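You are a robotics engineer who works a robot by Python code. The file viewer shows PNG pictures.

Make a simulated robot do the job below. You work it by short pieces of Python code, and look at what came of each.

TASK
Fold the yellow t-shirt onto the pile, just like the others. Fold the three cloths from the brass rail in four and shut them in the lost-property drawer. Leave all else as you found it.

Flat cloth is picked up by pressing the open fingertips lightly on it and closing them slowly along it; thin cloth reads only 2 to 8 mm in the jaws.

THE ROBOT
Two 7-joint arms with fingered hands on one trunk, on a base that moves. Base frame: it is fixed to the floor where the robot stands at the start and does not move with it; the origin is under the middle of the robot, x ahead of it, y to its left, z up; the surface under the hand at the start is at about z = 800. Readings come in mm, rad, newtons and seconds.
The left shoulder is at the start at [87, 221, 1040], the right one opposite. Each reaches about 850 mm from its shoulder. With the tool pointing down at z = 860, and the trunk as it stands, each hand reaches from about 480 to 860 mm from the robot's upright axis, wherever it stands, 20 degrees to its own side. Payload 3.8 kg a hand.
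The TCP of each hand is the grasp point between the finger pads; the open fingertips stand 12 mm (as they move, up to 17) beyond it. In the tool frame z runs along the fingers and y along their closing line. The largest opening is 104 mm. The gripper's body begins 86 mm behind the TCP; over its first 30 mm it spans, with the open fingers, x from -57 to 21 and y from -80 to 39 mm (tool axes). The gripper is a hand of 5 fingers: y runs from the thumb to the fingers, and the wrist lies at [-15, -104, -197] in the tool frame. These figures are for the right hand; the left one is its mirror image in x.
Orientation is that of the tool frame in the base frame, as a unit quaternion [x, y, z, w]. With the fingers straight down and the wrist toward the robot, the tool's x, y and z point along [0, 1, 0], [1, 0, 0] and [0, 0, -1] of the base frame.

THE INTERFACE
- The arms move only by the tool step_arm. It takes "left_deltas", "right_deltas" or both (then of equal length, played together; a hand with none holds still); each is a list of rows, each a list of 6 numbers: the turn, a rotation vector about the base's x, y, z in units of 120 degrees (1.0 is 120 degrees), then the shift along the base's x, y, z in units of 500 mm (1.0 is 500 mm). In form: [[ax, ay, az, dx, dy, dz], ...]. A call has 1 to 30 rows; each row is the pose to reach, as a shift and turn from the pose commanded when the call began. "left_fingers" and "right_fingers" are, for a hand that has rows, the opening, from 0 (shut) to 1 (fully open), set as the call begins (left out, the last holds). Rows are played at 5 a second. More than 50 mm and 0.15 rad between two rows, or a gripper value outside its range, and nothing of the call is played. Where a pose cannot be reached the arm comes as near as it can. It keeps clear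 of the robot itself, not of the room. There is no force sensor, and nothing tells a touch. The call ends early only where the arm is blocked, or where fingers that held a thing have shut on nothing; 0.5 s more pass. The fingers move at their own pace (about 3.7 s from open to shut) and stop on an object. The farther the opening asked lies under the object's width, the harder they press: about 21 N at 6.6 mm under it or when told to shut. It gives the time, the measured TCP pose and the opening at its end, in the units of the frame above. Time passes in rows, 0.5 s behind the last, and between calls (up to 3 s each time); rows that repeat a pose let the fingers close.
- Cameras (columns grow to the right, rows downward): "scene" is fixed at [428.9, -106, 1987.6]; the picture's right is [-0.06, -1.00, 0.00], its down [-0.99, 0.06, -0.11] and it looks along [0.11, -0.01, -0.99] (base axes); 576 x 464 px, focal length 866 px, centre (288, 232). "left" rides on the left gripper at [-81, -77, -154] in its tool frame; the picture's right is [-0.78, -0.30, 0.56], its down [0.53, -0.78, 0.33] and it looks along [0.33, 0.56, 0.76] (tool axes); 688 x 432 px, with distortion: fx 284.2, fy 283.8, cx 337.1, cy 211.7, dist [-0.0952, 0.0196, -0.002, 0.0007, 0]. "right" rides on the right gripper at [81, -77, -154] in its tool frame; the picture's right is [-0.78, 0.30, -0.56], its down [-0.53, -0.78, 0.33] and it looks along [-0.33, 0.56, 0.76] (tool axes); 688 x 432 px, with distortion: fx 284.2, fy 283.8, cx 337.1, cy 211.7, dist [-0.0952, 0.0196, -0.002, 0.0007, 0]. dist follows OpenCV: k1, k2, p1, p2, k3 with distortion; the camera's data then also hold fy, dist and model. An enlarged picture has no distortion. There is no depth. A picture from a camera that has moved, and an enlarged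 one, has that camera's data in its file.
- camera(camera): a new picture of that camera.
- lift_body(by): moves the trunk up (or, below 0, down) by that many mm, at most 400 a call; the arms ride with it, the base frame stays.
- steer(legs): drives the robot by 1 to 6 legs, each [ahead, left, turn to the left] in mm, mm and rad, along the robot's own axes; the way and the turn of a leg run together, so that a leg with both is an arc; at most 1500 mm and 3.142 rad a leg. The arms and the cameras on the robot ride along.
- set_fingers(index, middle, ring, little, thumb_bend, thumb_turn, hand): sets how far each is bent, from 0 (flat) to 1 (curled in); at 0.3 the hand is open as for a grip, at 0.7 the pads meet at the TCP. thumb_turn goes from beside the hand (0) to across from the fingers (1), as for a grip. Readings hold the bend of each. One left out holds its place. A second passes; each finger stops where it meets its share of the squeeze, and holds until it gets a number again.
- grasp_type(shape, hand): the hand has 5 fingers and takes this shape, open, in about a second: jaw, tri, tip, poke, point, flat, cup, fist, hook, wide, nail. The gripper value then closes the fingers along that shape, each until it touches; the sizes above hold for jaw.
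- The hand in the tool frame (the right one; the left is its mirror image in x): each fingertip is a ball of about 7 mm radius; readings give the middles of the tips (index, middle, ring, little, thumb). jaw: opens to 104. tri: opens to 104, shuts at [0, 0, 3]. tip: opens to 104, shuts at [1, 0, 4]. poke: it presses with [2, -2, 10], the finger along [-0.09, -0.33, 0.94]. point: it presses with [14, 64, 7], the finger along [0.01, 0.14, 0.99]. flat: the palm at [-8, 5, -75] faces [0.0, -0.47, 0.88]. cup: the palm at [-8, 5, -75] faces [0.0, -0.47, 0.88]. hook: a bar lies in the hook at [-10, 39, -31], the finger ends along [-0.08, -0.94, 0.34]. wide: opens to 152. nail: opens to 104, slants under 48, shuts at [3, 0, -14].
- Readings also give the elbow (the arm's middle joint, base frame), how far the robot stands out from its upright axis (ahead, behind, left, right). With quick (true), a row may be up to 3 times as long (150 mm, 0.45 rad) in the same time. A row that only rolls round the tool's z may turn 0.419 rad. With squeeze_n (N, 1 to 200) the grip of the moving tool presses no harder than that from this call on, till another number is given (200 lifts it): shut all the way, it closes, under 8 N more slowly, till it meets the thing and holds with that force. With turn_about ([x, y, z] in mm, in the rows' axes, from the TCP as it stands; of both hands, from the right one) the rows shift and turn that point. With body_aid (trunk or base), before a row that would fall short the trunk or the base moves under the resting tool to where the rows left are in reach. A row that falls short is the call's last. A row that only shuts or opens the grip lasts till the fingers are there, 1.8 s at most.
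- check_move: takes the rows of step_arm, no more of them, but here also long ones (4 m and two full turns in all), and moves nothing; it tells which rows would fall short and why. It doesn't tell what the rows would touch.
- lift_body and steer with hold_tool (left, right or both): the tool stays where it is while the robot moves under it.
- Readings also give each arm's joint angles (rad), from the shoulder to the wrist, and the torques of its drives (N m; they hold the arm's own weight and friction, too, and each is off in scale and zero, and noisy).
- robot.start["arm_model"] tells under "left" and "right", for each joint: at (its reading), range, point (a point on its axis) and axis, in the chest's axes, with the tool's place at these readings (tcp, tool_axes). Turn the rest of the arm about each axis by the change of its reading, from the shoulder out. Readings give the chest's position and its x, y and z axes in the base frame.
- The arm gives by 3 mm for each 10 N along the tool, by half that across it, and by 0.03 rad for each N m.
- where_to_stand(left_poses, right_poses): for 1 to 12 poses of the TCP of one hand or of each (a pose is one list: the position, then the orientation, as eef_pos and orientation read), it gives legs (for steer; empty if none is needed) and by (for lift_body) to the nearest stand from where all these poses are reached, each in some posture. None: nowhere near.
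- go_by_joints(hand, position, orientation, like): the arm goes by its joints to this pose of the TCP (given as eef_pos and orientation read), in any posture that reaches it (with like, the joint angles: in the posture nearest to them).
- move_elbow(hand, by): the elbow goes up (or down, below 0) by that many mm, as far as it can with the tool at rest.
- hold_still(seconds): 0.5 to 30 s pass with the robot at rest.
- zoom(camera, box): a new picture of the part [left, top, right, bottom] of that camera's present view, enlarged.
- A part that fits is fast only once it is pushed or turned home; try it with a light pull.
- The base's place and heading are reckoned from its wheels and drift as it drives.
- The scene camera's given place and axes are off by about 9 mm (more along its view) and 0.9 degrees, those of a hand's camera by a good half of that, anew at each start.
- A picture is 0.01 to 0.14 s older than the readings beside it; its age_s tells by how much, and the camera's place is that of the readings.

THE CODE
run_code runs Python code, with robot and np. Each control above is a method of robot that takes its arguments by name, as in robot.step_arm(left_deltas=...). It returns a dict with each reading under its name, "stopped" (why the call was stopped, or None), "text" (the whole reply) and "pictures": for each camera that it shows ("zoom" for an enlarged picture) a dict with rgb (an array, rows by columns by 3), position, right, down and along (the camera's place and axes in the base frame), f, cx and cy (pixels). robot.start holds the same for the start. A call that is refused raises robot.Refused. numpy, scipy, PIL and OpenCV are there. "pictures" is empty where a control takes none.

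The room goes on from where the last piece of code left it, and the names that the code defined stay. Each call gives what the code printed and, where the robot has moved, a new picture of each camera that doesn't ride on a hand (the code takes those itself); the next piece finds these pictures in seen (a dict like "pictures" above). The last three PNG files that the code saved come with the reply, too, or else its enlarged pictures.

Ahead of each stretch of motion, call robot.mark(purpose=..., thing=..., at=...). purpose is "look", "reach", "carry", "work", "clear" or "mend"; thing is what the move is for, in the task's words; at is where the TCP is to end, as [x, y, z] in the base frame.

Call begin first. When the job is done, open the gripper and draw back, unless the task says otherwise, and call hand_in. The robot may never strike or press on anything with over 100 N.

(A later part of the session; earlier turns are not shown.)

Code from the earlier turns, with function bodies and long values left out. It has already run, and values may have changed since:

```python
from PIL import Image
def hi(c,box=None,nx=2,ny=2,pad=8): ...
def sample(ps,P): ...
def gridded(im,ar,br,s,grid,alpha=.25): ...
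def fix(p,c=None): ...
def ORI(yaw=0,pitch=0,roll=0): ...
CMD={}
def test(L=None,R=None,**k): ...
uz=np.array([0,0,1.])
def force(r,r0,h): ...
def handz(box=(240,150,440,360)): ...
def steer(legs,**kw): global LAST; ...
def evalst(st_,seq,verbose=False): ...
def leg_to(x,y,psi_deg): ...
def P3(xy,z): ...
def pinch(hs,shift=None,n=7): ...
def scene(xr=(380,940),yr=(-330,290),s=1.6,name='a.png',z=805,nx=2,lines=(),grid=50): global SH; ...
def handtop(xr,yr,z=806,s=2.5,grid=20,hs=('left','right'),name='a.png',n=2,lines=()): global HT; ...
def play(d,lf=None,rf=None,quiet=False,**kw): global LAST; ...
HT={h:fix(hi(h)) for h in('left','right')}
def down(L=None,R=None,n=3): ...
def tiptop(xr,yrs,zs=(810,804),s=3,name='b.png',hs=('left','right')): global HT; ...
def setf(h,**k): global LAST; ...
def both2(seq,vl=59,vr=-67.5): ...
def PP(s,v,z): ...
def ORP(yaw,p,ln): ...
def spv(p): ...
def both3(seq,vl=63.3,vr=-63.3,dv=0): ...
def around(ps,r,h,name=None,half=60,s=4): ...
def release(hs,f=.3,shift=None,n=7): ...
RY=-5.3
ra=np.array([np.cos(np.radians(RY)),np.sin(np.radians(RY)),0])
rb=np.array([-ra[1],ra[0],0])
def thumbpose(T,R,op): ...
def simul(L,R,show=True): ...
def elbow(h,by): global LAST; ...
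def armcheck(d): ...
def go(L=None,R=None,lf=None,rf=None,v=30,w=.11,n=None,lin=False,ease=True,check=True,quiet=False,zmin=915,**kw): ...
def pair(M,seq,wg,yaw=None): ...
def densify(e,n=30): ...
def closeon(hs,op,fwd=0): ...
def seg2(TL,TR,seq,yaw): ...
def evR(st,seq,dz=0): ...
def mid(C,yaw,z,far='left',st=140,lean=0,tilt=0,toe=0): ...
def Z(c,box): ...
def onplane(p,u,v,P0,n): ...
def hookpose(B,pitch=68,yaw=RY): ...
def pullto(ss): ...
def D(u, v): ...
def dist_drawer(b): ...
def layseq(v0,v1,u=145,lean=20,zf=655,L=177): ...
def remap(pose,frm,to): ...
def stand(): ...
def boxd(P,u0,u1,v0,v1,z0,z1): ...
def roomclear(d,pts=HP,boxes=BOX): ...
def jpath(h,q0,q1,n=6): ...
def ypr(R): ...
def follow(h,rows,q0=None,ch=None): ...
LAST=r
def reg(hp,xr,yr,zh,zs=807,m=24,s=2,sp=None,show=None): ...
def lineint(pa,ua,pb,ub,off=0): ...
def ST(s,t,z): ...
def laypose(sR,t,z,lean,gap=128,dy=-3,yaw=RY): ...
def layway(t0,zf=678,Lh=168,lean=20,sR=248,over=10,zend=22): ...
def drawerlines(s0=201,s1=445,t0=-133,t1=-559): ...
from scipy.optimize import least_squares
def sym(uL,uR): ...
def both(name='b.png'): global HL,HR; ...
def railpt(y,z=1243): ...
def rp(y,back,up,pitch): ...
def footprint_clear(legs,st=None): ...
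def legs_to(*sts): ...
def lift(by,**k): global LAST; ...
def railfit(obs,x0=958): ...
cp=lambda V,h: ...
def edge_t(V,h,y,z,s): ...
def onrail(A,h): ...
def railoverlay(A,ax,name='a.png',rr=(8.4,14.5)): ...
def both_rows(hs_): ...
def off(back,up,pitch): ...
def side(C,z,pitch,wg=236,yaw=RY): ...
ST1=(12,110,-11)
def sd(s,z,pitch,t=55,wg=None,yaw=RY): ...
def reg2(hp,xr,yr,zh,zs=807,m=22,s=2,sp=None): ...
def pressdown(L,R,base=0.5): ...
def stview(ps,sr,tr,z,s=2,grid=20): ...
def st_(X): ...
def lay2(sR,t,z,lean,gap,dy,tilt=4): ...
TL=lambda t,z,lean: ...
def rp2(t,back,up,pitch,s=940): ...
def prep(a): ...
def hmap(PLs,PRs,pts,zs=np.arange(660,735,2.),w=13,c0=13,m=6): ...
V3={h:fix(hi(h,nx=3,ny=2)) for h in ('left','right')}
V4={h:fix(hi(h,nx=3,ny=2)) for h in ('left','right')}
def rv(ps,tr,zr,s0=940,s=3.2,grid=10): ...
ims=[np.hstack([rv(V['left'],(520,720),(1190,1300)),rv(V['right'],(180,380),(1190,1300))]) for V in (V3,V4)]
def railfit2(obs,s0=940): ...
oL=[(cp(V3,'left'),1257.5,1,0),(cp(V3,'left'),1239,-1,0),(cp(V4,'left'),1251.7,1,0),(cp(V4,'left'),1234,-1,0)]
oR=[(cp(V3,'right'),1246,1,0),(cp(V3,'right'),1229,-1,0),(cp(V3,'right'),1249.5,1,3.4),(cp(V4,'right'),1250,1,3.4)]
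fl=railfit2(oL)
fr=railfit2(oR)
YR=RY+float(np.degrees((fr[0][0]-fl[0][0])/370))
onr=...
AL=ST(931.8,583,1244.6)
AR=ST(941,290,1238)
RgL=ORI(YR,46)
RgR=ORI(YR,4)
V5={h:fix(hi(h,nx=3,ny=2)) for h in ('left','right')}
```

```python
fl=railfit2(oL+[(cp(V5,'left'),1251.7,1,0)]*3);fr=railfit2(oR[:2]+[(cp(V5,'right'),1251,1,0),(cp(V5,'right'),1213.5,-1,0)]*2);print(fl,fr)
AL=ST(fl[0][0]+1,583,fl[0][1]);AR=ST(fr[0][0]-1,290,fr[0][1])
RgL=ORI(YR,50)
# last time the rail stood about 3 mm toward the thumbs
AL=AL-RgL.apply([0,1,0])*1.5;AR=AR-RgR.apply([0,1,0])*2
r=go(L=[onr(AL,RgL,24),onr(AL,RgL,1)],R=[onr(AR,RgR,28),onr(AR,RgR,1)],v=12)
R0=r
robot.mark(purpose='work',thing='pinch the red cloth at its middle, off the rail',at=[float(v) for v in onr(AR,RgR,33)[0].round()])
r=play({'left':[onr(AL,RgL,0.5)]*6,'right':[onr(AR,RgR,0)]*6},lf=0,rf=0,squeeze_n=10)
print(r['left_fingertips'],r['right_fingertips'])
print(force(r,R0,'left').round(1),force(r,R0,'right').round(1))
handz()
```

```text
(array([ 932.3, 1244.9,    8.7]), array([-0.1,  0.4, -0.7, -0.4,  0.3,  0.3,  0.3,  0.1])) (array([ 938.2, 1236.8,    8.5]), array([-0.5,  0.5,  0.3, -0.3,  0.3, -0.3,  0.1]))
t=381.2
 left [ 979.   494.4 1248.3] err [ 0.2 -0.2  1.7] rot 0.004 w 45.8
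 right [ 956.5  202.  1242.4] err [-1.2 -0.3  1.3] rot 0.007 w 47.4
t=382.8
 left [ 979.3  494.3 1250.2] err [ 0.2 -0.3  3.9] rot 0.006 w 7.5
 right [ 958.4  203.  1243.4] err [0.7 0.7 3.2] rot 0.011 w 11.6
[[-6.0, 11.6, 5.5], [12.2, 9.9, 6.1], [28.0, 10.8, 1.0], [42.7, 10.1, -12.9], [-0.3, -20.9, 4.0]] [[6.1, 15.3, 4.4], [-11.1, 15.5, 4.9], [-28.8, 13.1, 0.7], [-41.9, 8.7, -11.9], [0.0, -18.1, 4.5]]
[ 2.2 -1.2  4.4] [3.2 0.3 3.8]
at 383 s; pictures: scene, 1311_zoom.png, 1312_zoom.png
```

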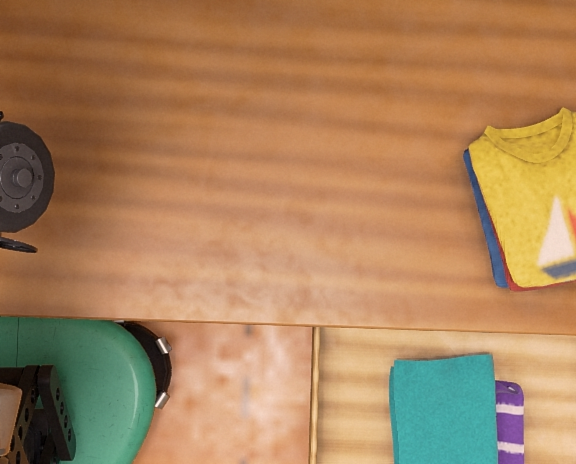

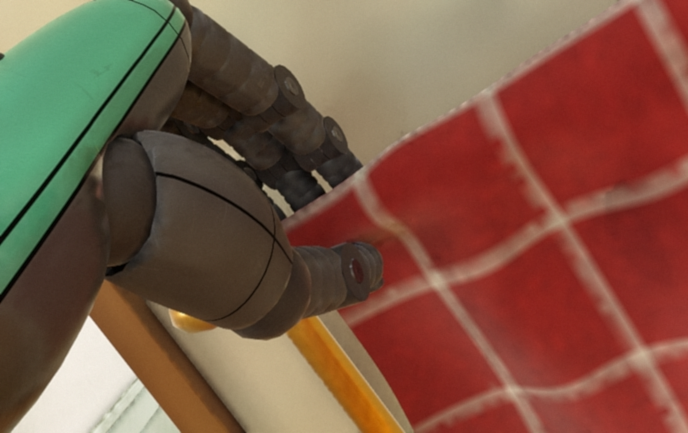

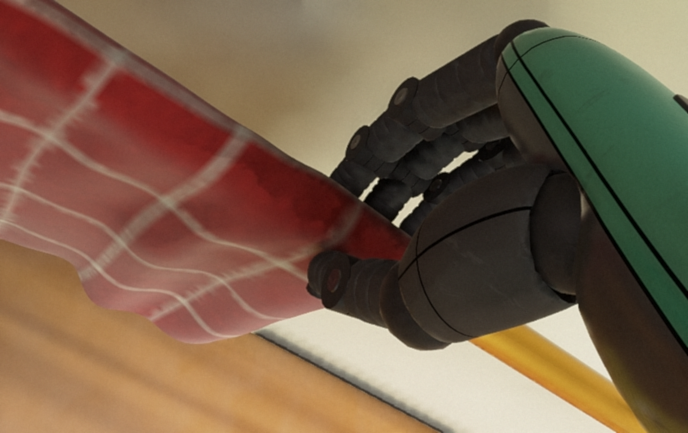

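```python
hs_=[2.5,5,7,9,10.5,12,13.5,15,17,20,25,32]
d={'left':[(onr(AL,RgL,h)[0]-RgL.apply([0,1,0])*4.2*min(1,(i+1)/3),RgL) for i,h in enumerate(hs_)],'right':[(onr(AR,RgR,h)[0]-RgR.apply([0,1,0])*1.0*min(1,(i+1)/3),RgR) for i,h in enumerate(hs_)]}
try:
    r=play(d)
except RuntimeError as e:
    print(e);r=LAST
print(r['left_fingertips'],r['right_fingertips'])
handz()
```

```text
t=387.1
 left [ 951.9  496.8 1264.7] err [-0.5  0.5  1.3] rot 0.004 w 1.9
 right [ 953.7  202.3 1274. ] err [-0.8 -0.2  2. ] rot 0.007 w 3.0
[[-6.5, 5.6, 5.3], [11.5, 5.0, 2.9], [28.5, 4.1, -0.1], [42.2, 1.7, -12.8], [-2.2, -8.2, 1.2]] [[5.7, 8.0, 4.2], [-11.2, 6.8, 3.1], [-26.8, 5.9, -0.7], [-42.9, 5.2, -11.1], [-0.3, -4.3, 1.4]]
at 387 s; pictures: scene, 1315_zoom.png, 1316_zoom.png
```

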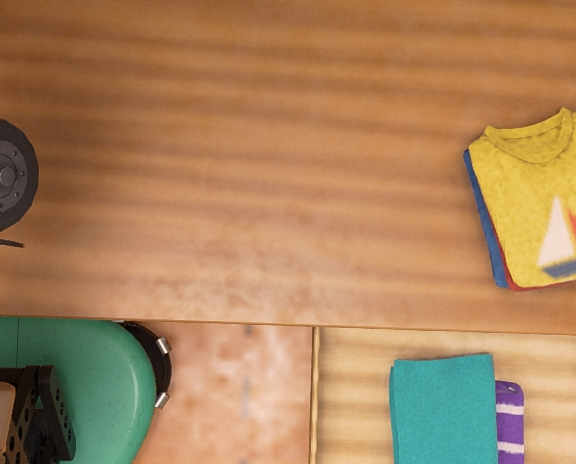

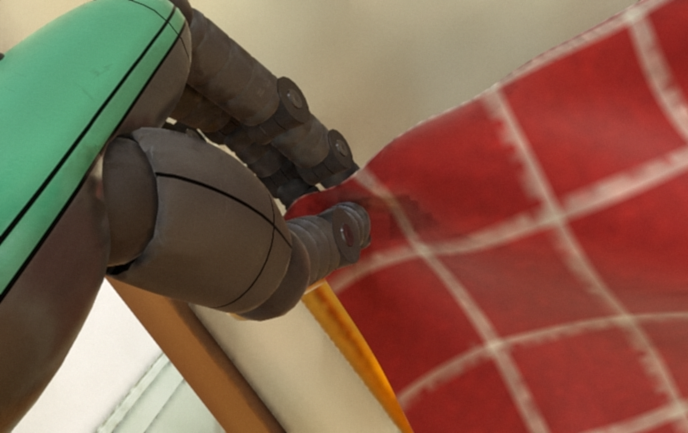

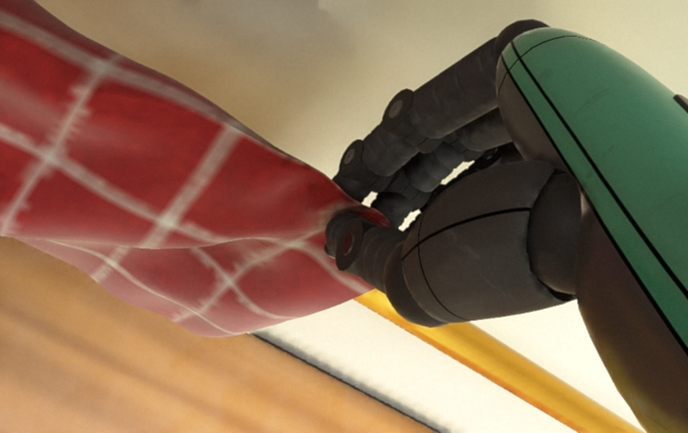

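```python
tcn=(583+290)/2
def off2(s,z,pl_,pr_,wg): return (ST(s-3,tcn+wg/2,z+3),ORI(YR,pl_)),(ST(s+3,tcn-wg/2,z-3),ORI(YR,pr_))
W=[off2(895,1298,38,12,297),off2(835,1355,30,22,302),off2(750,1380,26,26,304)]
test(L=[w[0] for w in W],R=[w[1] for w in W])
robot.mark(purpose='carry',thing='red cloth, halved, to the table',at=[675,-160,820])
r=go(L=[w[0] for w in W],R=[w[1] for w in W],lf=0,rf=0,v=26,squeeze_n=200)
both()
```

```text
10 rows: every row is in reach
t=391.1
 left [ 797.5  517.5 1383.9] err [-0.7  0.5  0.9] rot 0.003 w 0.0
 right [ 774.9  213.4 1378.1] err [-1.2 -0.3  1.1] rot 0.002 w 0.9
at 391 s; pictures: scene, b.png
```

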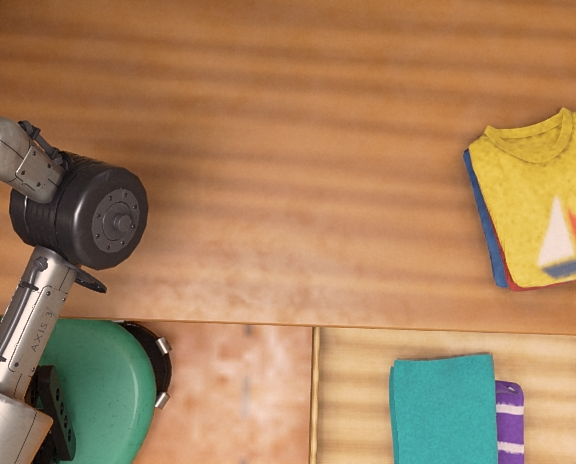

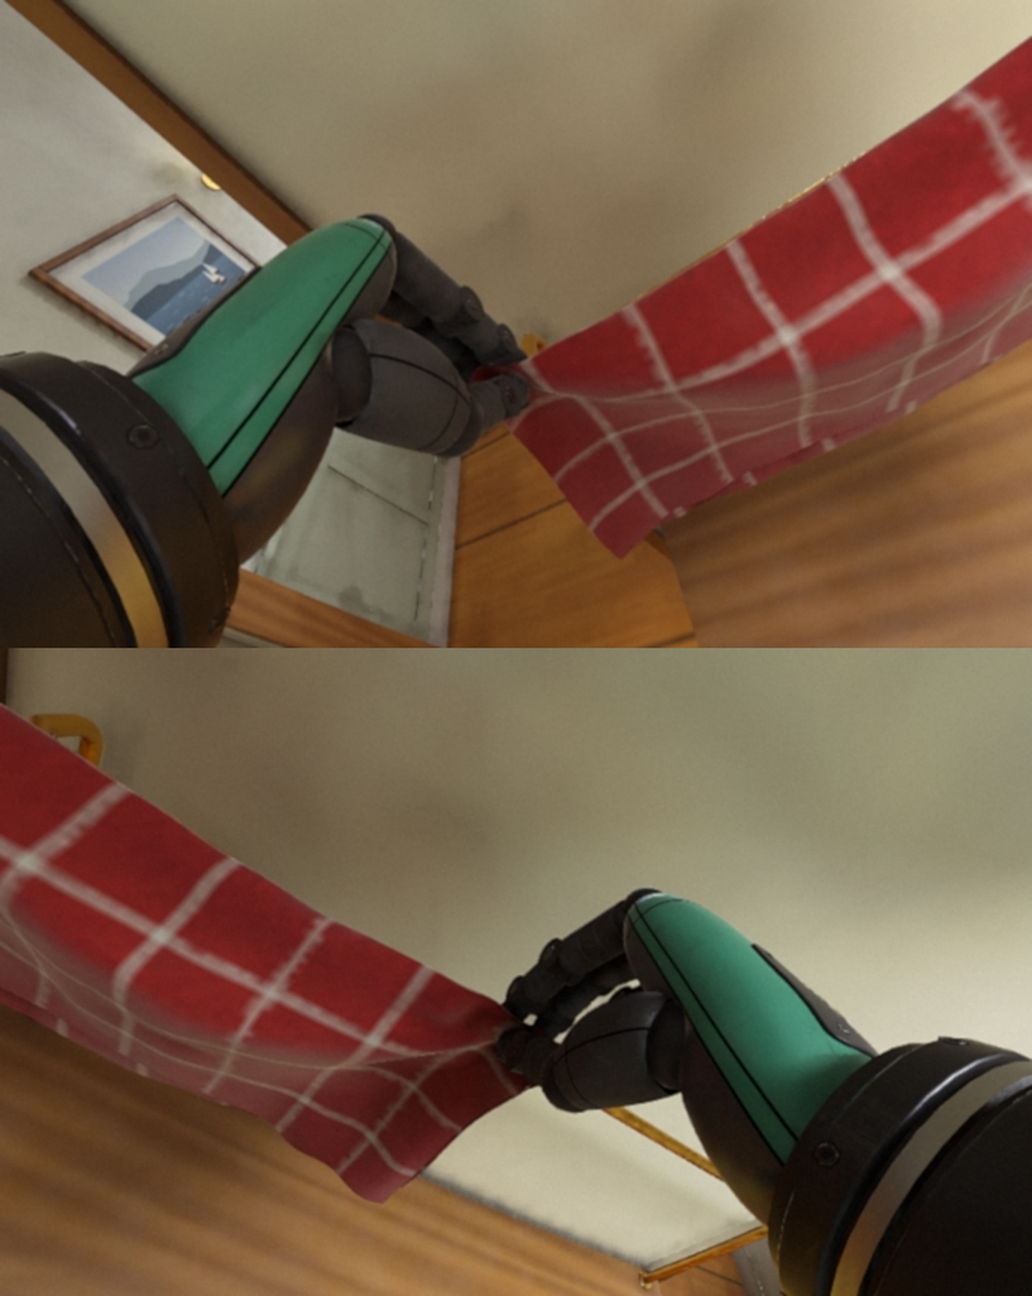

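```python
print(footprint_clear(legs_to(ST1)))
steer([leg_to(*ST1)])
lift(-190)
WG=310
W=[sd(530,1110,16,t=60),sd(497,1000,8,t=60)]
W2=[sd(503,962,6,t=60),sd(575,900,-3,t=60),sd(640,848,-10,t=60),sd(664,823,-13,t=60)]
test(L=[w[0] for w in W+W2],R=[w[1] for w in W+W2]);simul([w[0] for w in W+W2],[w[1] for w in W+W2])
```

```text
(69, (12, 110, np.float64(-11.0)))
steer None [17.5, 115.5, -0.186] [566.1, 146.2, 1384.6] [500.5, -150.3, 1378.1] [560.0, 380.0, 430.0, 410.0]
lift None [564.6, 145.8, 1196.7] [498.5, -149.9, 1190.5] [63.1, 105.9, 1053.6] [0.9475, -0.1764, -0.2667] [-133.0, 323.0]
17 rows: every row is in reach
ik [0. 0.] clear [95. 51.] min z elbow/wrist [ 966. 1042.  929. 1036.] elbows [409. 409. 966.] [ 294. -261.  938.]
at 400 s; pictures: scene
```

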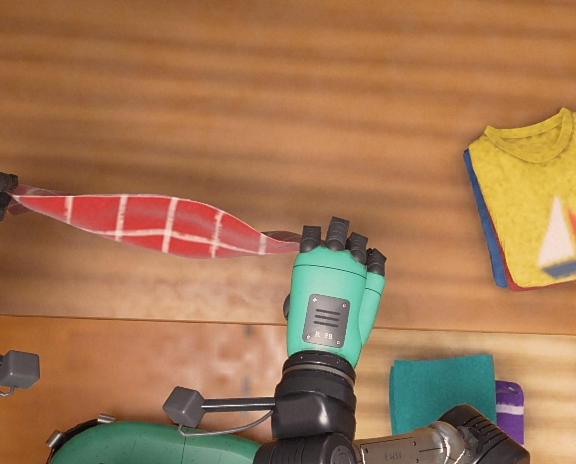

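```python
r=go(L=[w[0] for w in W],R=[w[1] for w in W],v=26)
both('c.png')
r=go(L=[w[0] for w in W2],R=[w[1] for w in W2],v=22)
both()
scene(xr=(440,780),yr=(-240,240),s=2.4,grid=20)
```

```text
t=403.7
 left [ 515.8  168.  1000.8] err [ 1.1 -0.2 -2.2] rot 0.005 w 0.0
 right [ 487.4 -141.6  994.8] err [ 1.3 -1.1 -2.2] rot 0.003 w 0.8
t=407.5
 left [682.7 153.1 823.1] err [ 1.7  0.4 -2.9] rot 0.003 w 0.0
 right [ 654.  -156.8  817.3] err [ 1.6 -0.9 -2.7] rot 0.002 w 0.9
at 407 s; pictures: scene, c.png, b.png, a.png
```

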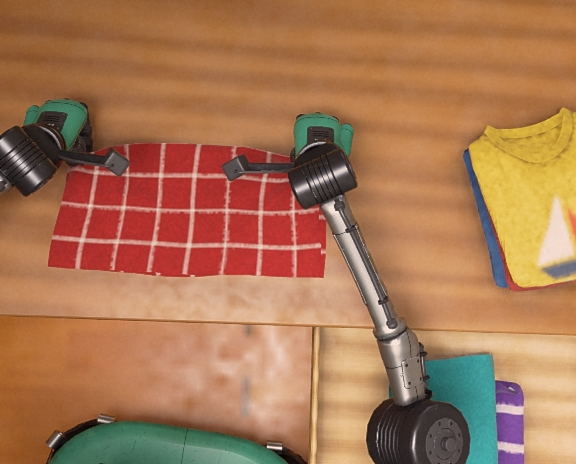

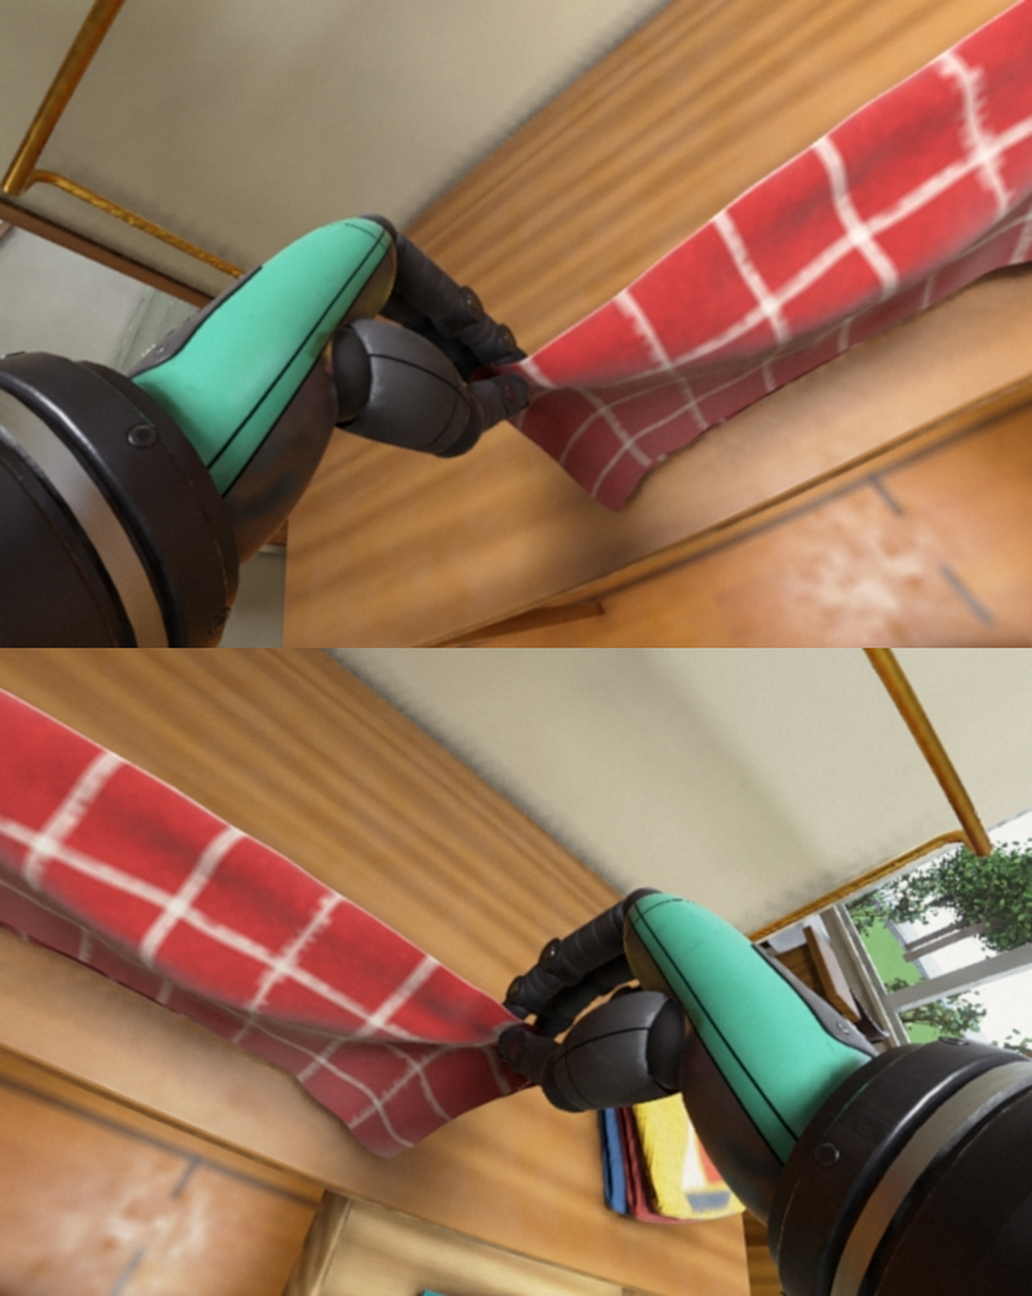

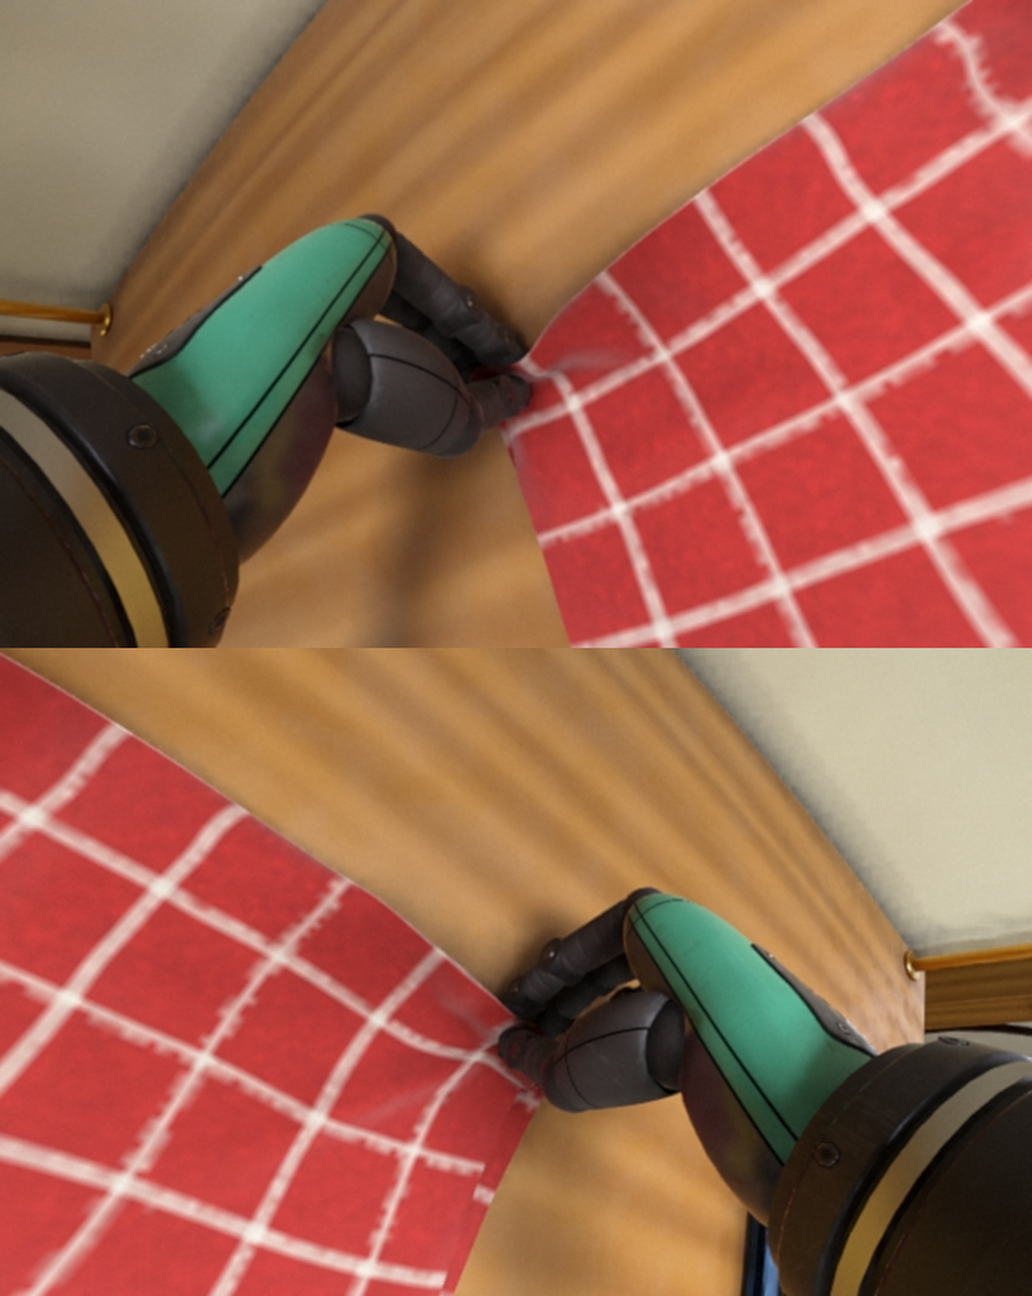

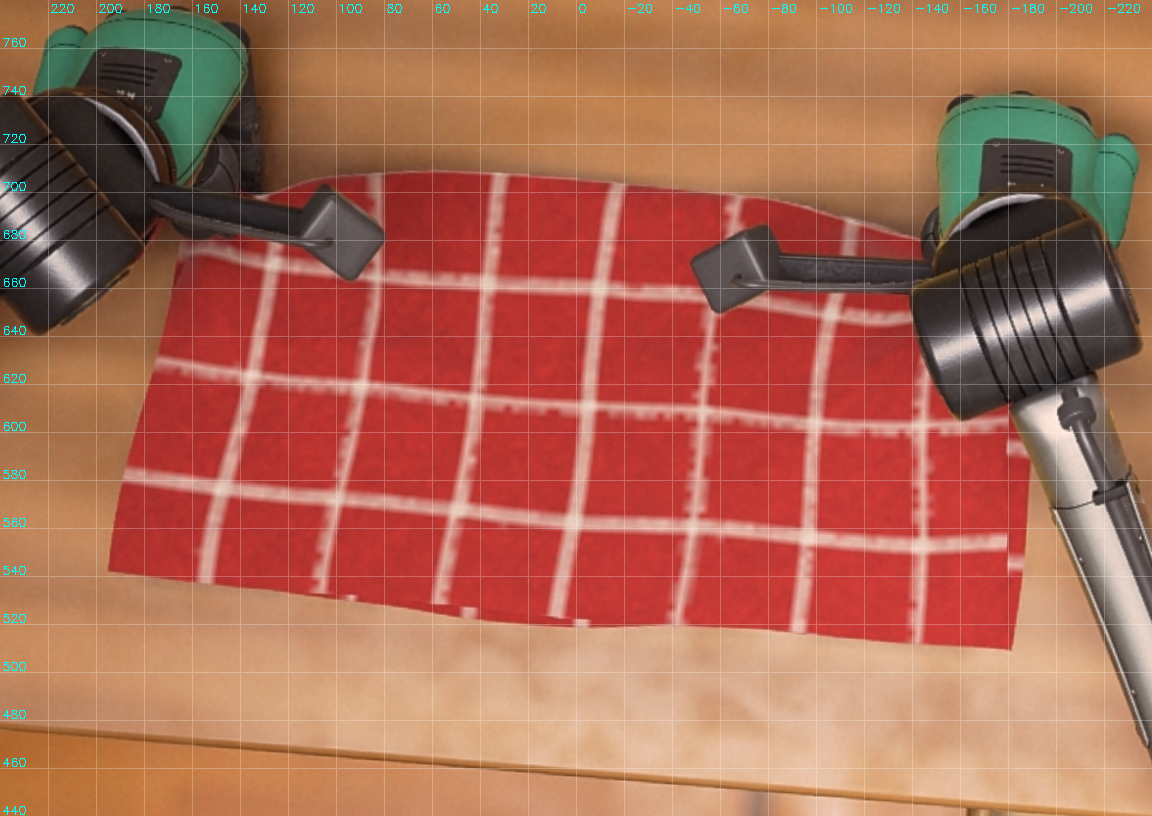

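```python
robot.mark(purpose='clear',thing='red cloth',at=[665,-160,875])
rows=[sd(664+13*min(1,i/6),824,-13,t=60) for i in range(1,8)]
r=play({'left':[a[0] for a in rows],'right':[a[1] for a in rows]},lf=.3,rf=.3)
W=[sd(684,834,-11,t=60,wg=314),sd(680,882,-2,t=60,wg=316)]
r=go(L=[w[0] for w in W],R=[w[1] for w in W],n=4,zmin=880)
both()
scene(xr=(440,780),yr=(-240,240),s=2.4,grid=20)
```

```text
t=409.2
 left [695.8 152.  824.7] err [ 1.8  0.5 -2.3] rot 0.003 w 32.3
 right [ 667.2 -157.9  819.1] err [ 1.9 -0.8 -1.9] rot 0.003 w 32.0
t=410.4
 left [698.3 154.5 882.8] err [ 1.1  0.2 -2.2] rot 0.002 w 32.3
 right [ 669.5 -161.1  876.8] err [ 1.5 -0.7 -2.2] rot 0.003 w 32.0
at 410 s; pictures: scene, b.png, a.png
```

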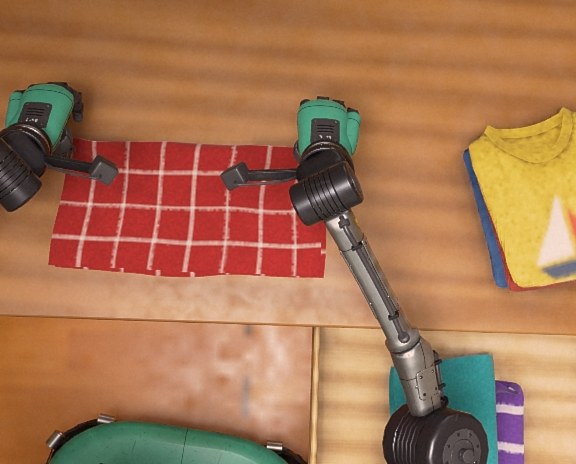

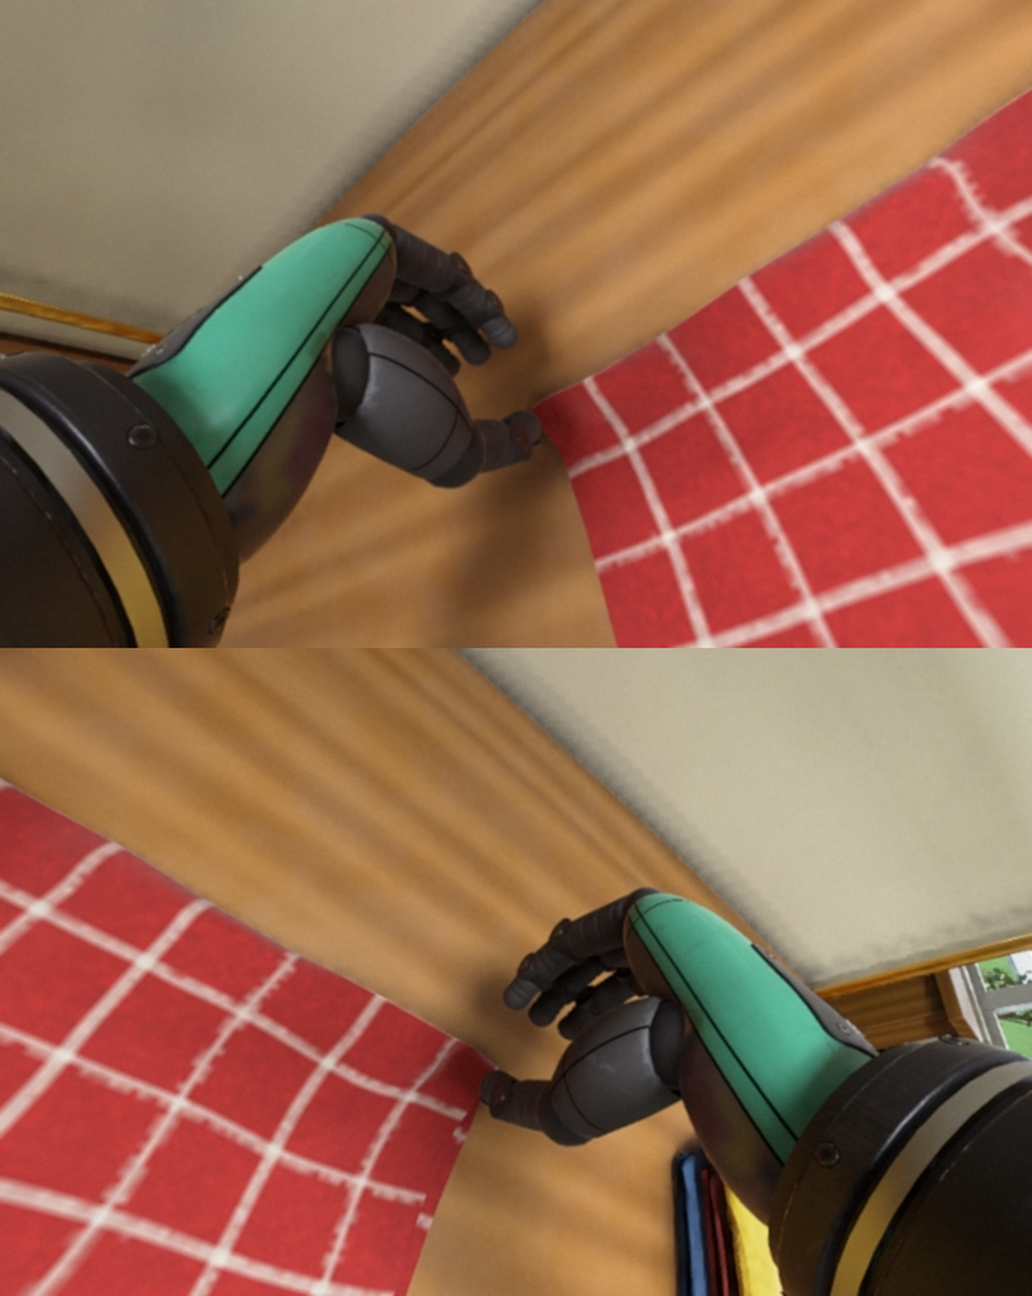

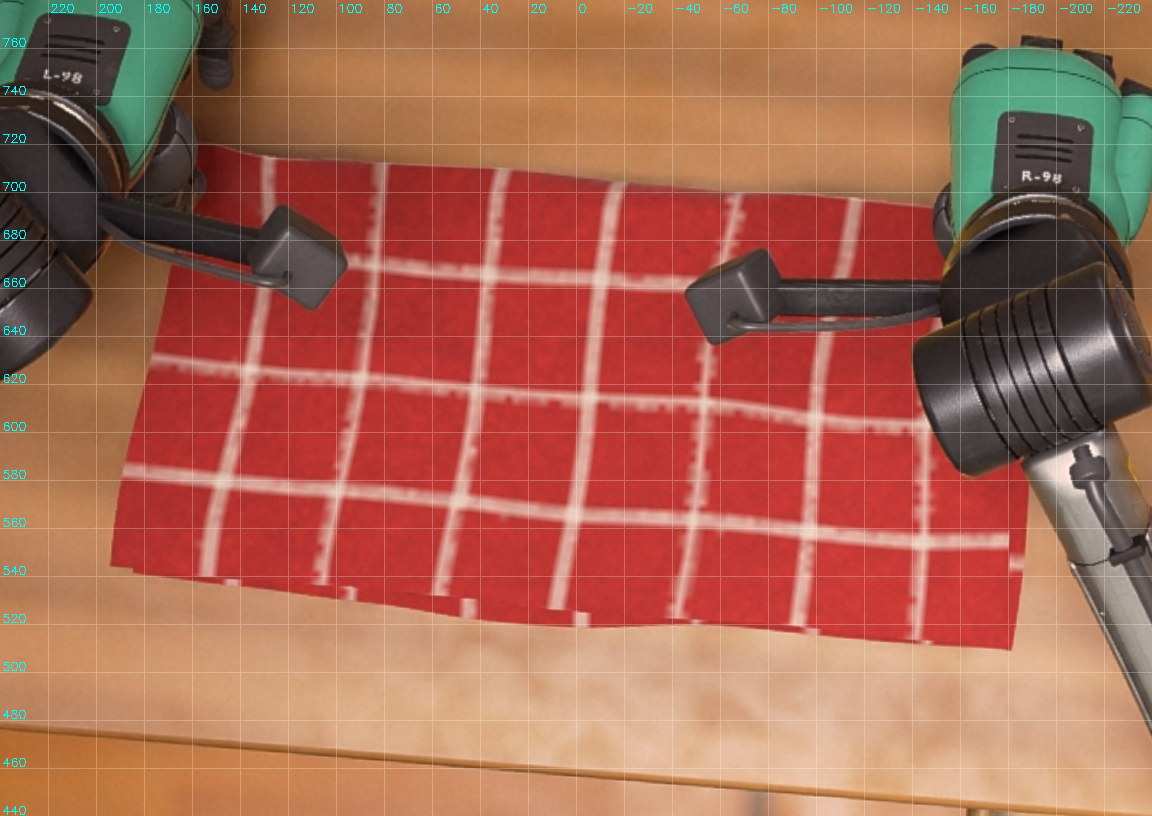

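```python
SH0=SH
RL=ORI(-96);RR=ORI(84)
L1=(np.array([668,-14,858.]),RL);R1=(np.array([531,7,852.]),RR)
Lw=[(np.array([690,110,888.]),ORI(-45,0)),L1];Rw=[(np.array([570,-100,883.]),ORI(40,0)),R1]
test(L=Lw,R=Rw);simul(Lw,Rw)
robot.mark(purpose='reach',thing='red cloth, its midline',at=[531,7,810])
r=go(L=Lw,R=Rw,lf=.4,rf=.4,w=.13,zmin=900)
handtop(xr=(470,740),yr=[(-170,170),(-170,170)],z=805,s=2,grid=20,name='b.png')
for zh in (806,810): print('left',zh,reg(HT['left'],(600,670),(-30,60),zh,zs=806,sp=SH0,m=22))
for zh in (802,806): print('right',zh,reg(HT['right'],(512,545),(-60,110),zh,zs=806,sp=SH0,m=22),reg(HT['right'],(560,660),(-70,-30),zh,zs=806,sp=SH0,m=22))
```

```text
17 rows: every row is in reach
ik [0. 0.] clear [ 32. 172.] min z elbow/wrist [ 994. 1055.  931. 1049.] elbows [ 432.  281. 1006.] [ 284. -276.  931.]
t=413.8
 left [669.9 -14.3 854.9] err [ 1.9 -0.3 -3.1] rot 0.007 w 40.4
 right [533.1   5.9 849.7] err [ 2.1 -1.1 -2.3] rot 0.007 w 40.6
left 806 (np.float64(-10.5), np.float64(5.5), 0.95)
left 810 (np.float64(-11.0), np.float64(6.5), 0.91)
right 802 (np.float64(-15.5), np.float64(10.0), 0.91) (np.float64(-16.0), np.float64(10.5), 0.75)
right 806 (np.float64(-17.0), np.float64(8.0), 0.84) (np.float64(-18.5), np.float64(10.0), 0.71)
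at 414 s; pictures: scene, b.png
```

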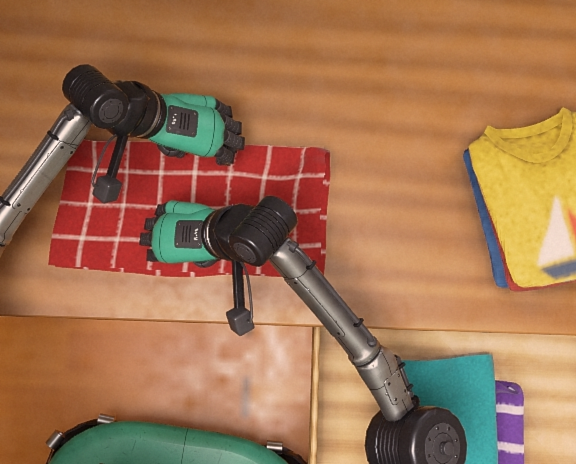

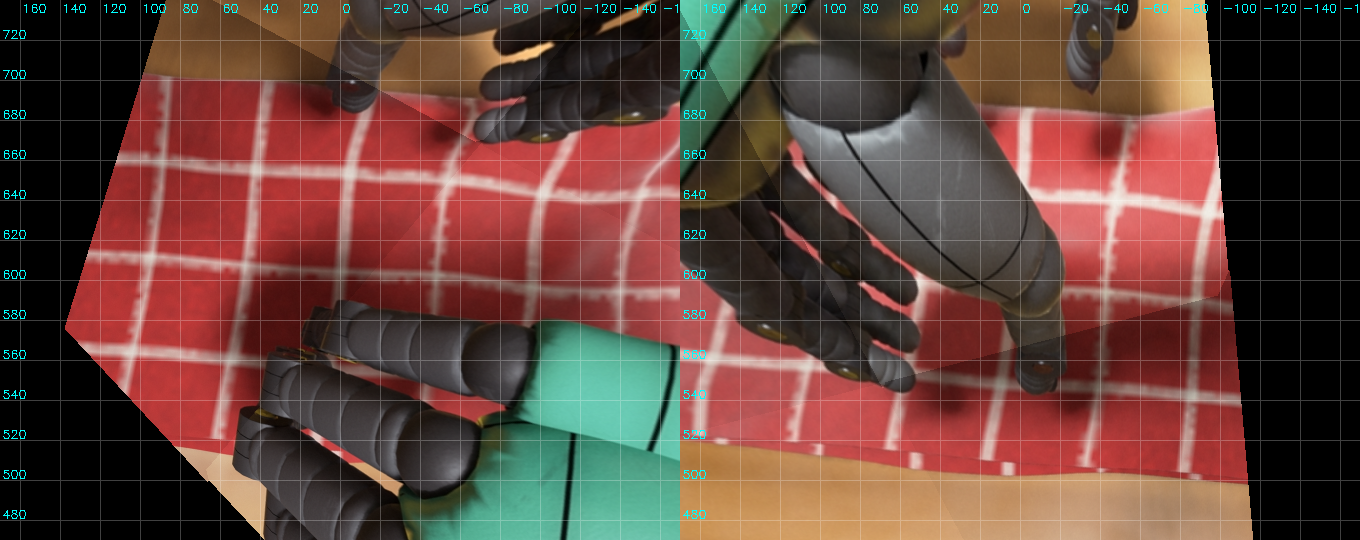

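```python
R0=LAST
r=pressdown(((670.5,-8),814.3,RL),((530,13),808.5,RR),base=-2.4)
F=[force(r,R0,h)[2] for h in ('left','right')];print(np.round(F,1))
assert min(F)>3.5 and max(F)<14
robot.mark(purpose='work',thing='fold the red cloth in four',at=[530,13,1005])
r=pinch(['left','right'],n=8)
pl,prr=CMD['left'][0],CMD['right'][0]
r=play({'left':[(pl+uz*z,RL) for z in (6,16,32,48)],'right':[(prr+uz*z,RR) for z in (6,16,32,48)]})
both()
```

```text
t=415.1
 left [671.4  -8.  817.4] err [0.9 0.  0.2] rot 0.002 w 41.3
 right [531.7  12.6 811.5] err [ 1.7 -0.4  0.1] rot 0.005 w 40.9
[4.9 4. ]
t=418.8
 left [670.8  -8.4 817.9] err [ 0.3 -0.4  0.7] rot 0.004 w 0.0
 right [532.3  12.3 812.7] err [ 2.3 -0.7  1.3] rot 0.009 w 0.0
t=420.1
 left [671.4  -7.9 863.5] err [ 0.9  0.1 -1.7] rot 0.006 w 0.0
 right [531.5  12.9 857.2] err [ 1.5 -0.1 -2.2] rot 0.007 w 0.0
at 420 s; pictures: scene, b.png
```

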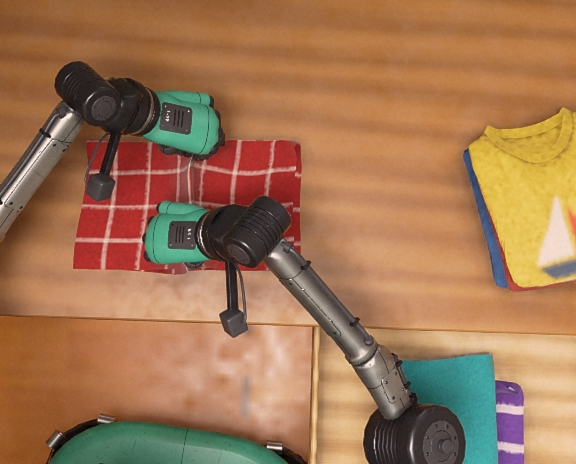

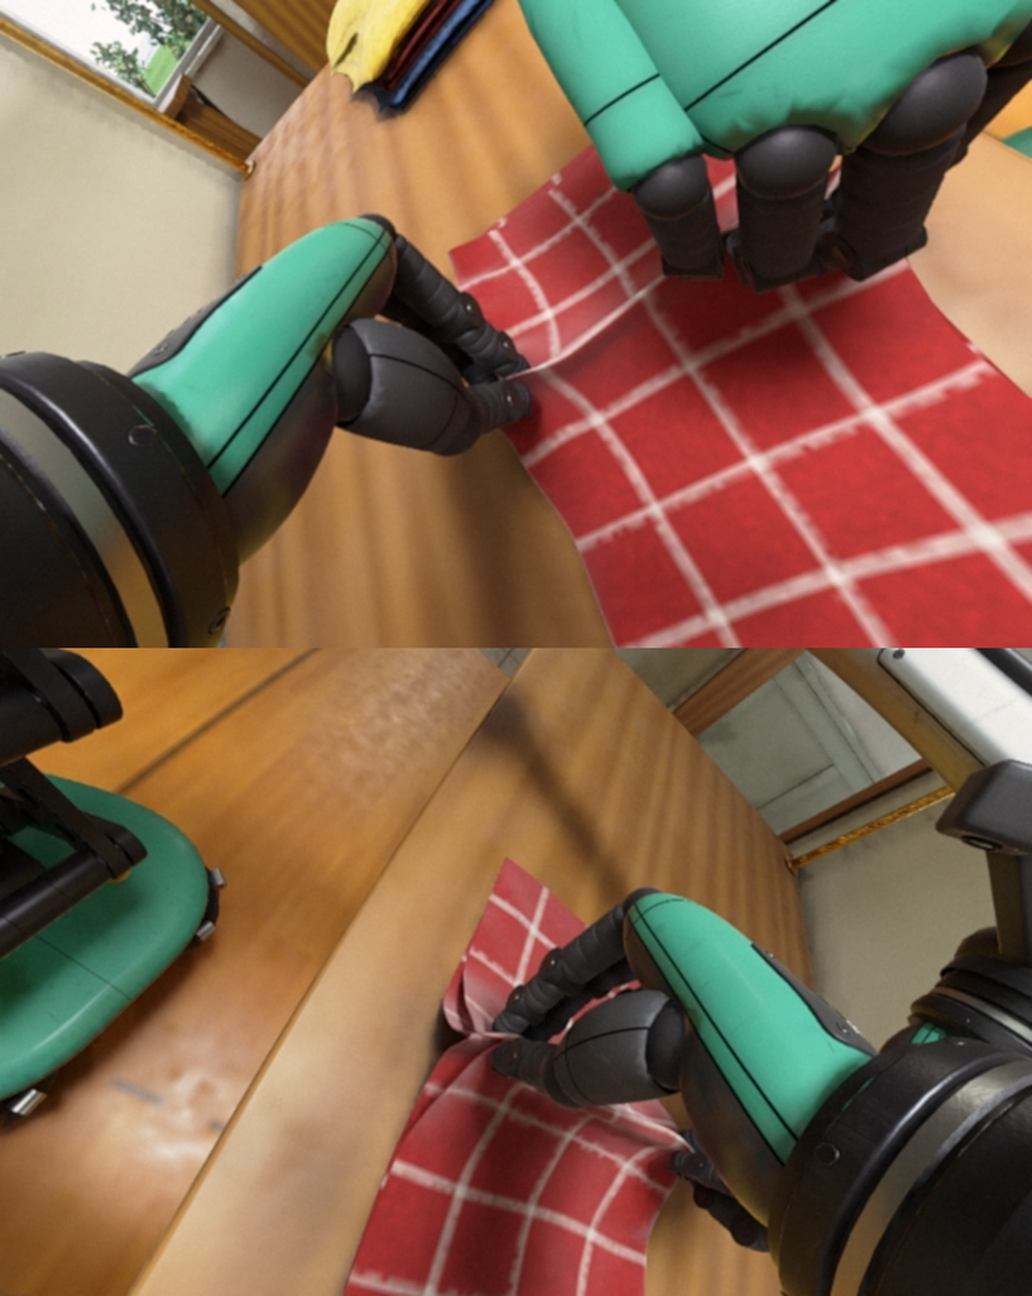

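```python
TLr=lambda t,z,lean:lay2(238,t,z,lean,140,-5)
for SL in [(-150,-35,-35),(-160,-45,-34)]:
    print(SL,footprint_clear(legs_to(SL)),footprint_clear(legs_to((-110,70,-24),SL)),evalst(SL,[TLr(-195,900,10),TLr(-195,858,22),TLr(-418,719,15),TLr(-440,725,12)]))
test(L=[(P3(pl[:2],1013)-ra*25,RL)],R=[(P3(prr[:2],1007)-ra*25,RR)])
```

```text
(-150, -35, -35) (33, (-150, -35, np.float64(-35.0))) (54, (-150, -35, np.float64(-35.0))) [(0, 0, 27, 158), (0, 0, 28, 188), (0, 0, 27, 152), (0, 0, 27, 144)]
(-160, -45, -34) (33, (-160, -45, np.float64(-34.0))) (54, (-160, -45, np.float64(-34.0))) [(0, 0, 27, 159), (0, 0, 28, 189), (0, 0, 27, 152), (0, 0, 27, 145)]
7 rows: every row is in reach
at 420 s; pictures: scene
```

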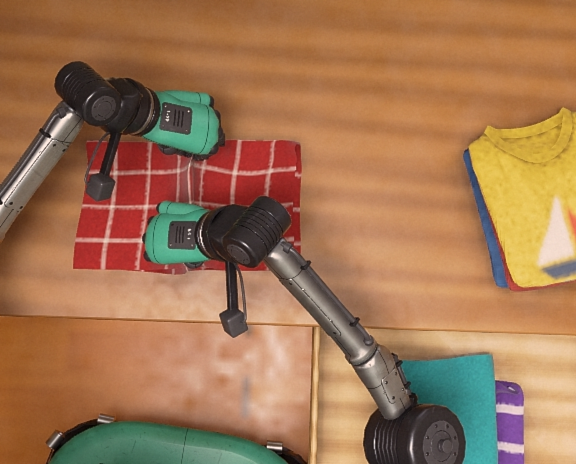

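```python
SL=(-166,-42,-34)
print(footprint_clear(legs_to(SL)),evalst(SL,[TLr(-418,719,15),TLr(-440,725,12)]))
r=go(L=[(P3(pl[:2],1013)-ra*25,RL)],R=[(P3(prr[:2],1007)-ra*25,RR)],v=26)
robot.mark(purpose='carry',thing='red cloth into the drawer',at=[198,-438,718])
steer([leg_to(*SL)])
HT0={h:fix(hi(h)) for h in ('left','right')}
W=[lay2(240,-222,950,0,140,-5,tilt=0)]
r=go(L=[w[0] for w in W],R=[w[1] for w in W],v=24,zmin=880)
both()
Image.fromarray(np.hstack([stview(HT0['left'],(160,470),(-480,-110),696),stview(HT0['right'],(160,470),(-480,-110),690)])).save('a.png')
```

```text
(34, (-166, -42, np.float64(-34.0))) [(0, 0, 27, 149), (0, 0, 27, 141)]
t=422.1
 left [ 646.1   -5.7 1011.3] err [ 0.5 -0.  -1.7] rot 0.004 w 0.0
 right [ 507.    14.2 1005.1] err [ 1.9 -1.1 -1.9] rot 0.009 w 0.0
steer None [-164.7, -36.7, -0.6] [361.5, -401.6, 1011.6] [242.7, -327.1, 1005.7] [700.0, 360.0, 340.0, 390.0]
t=427.5
 left [ 358.6 -260.6  953.2] err [1.2 0.5 0.2] rot 0.006 w 0.0
 right [ 219.4 -242.4  946.5] err [ 0.9  0.8 -0.5] rot 0.005 w 0.0
at 428 s; pictures: scene, b.png, a.png
```

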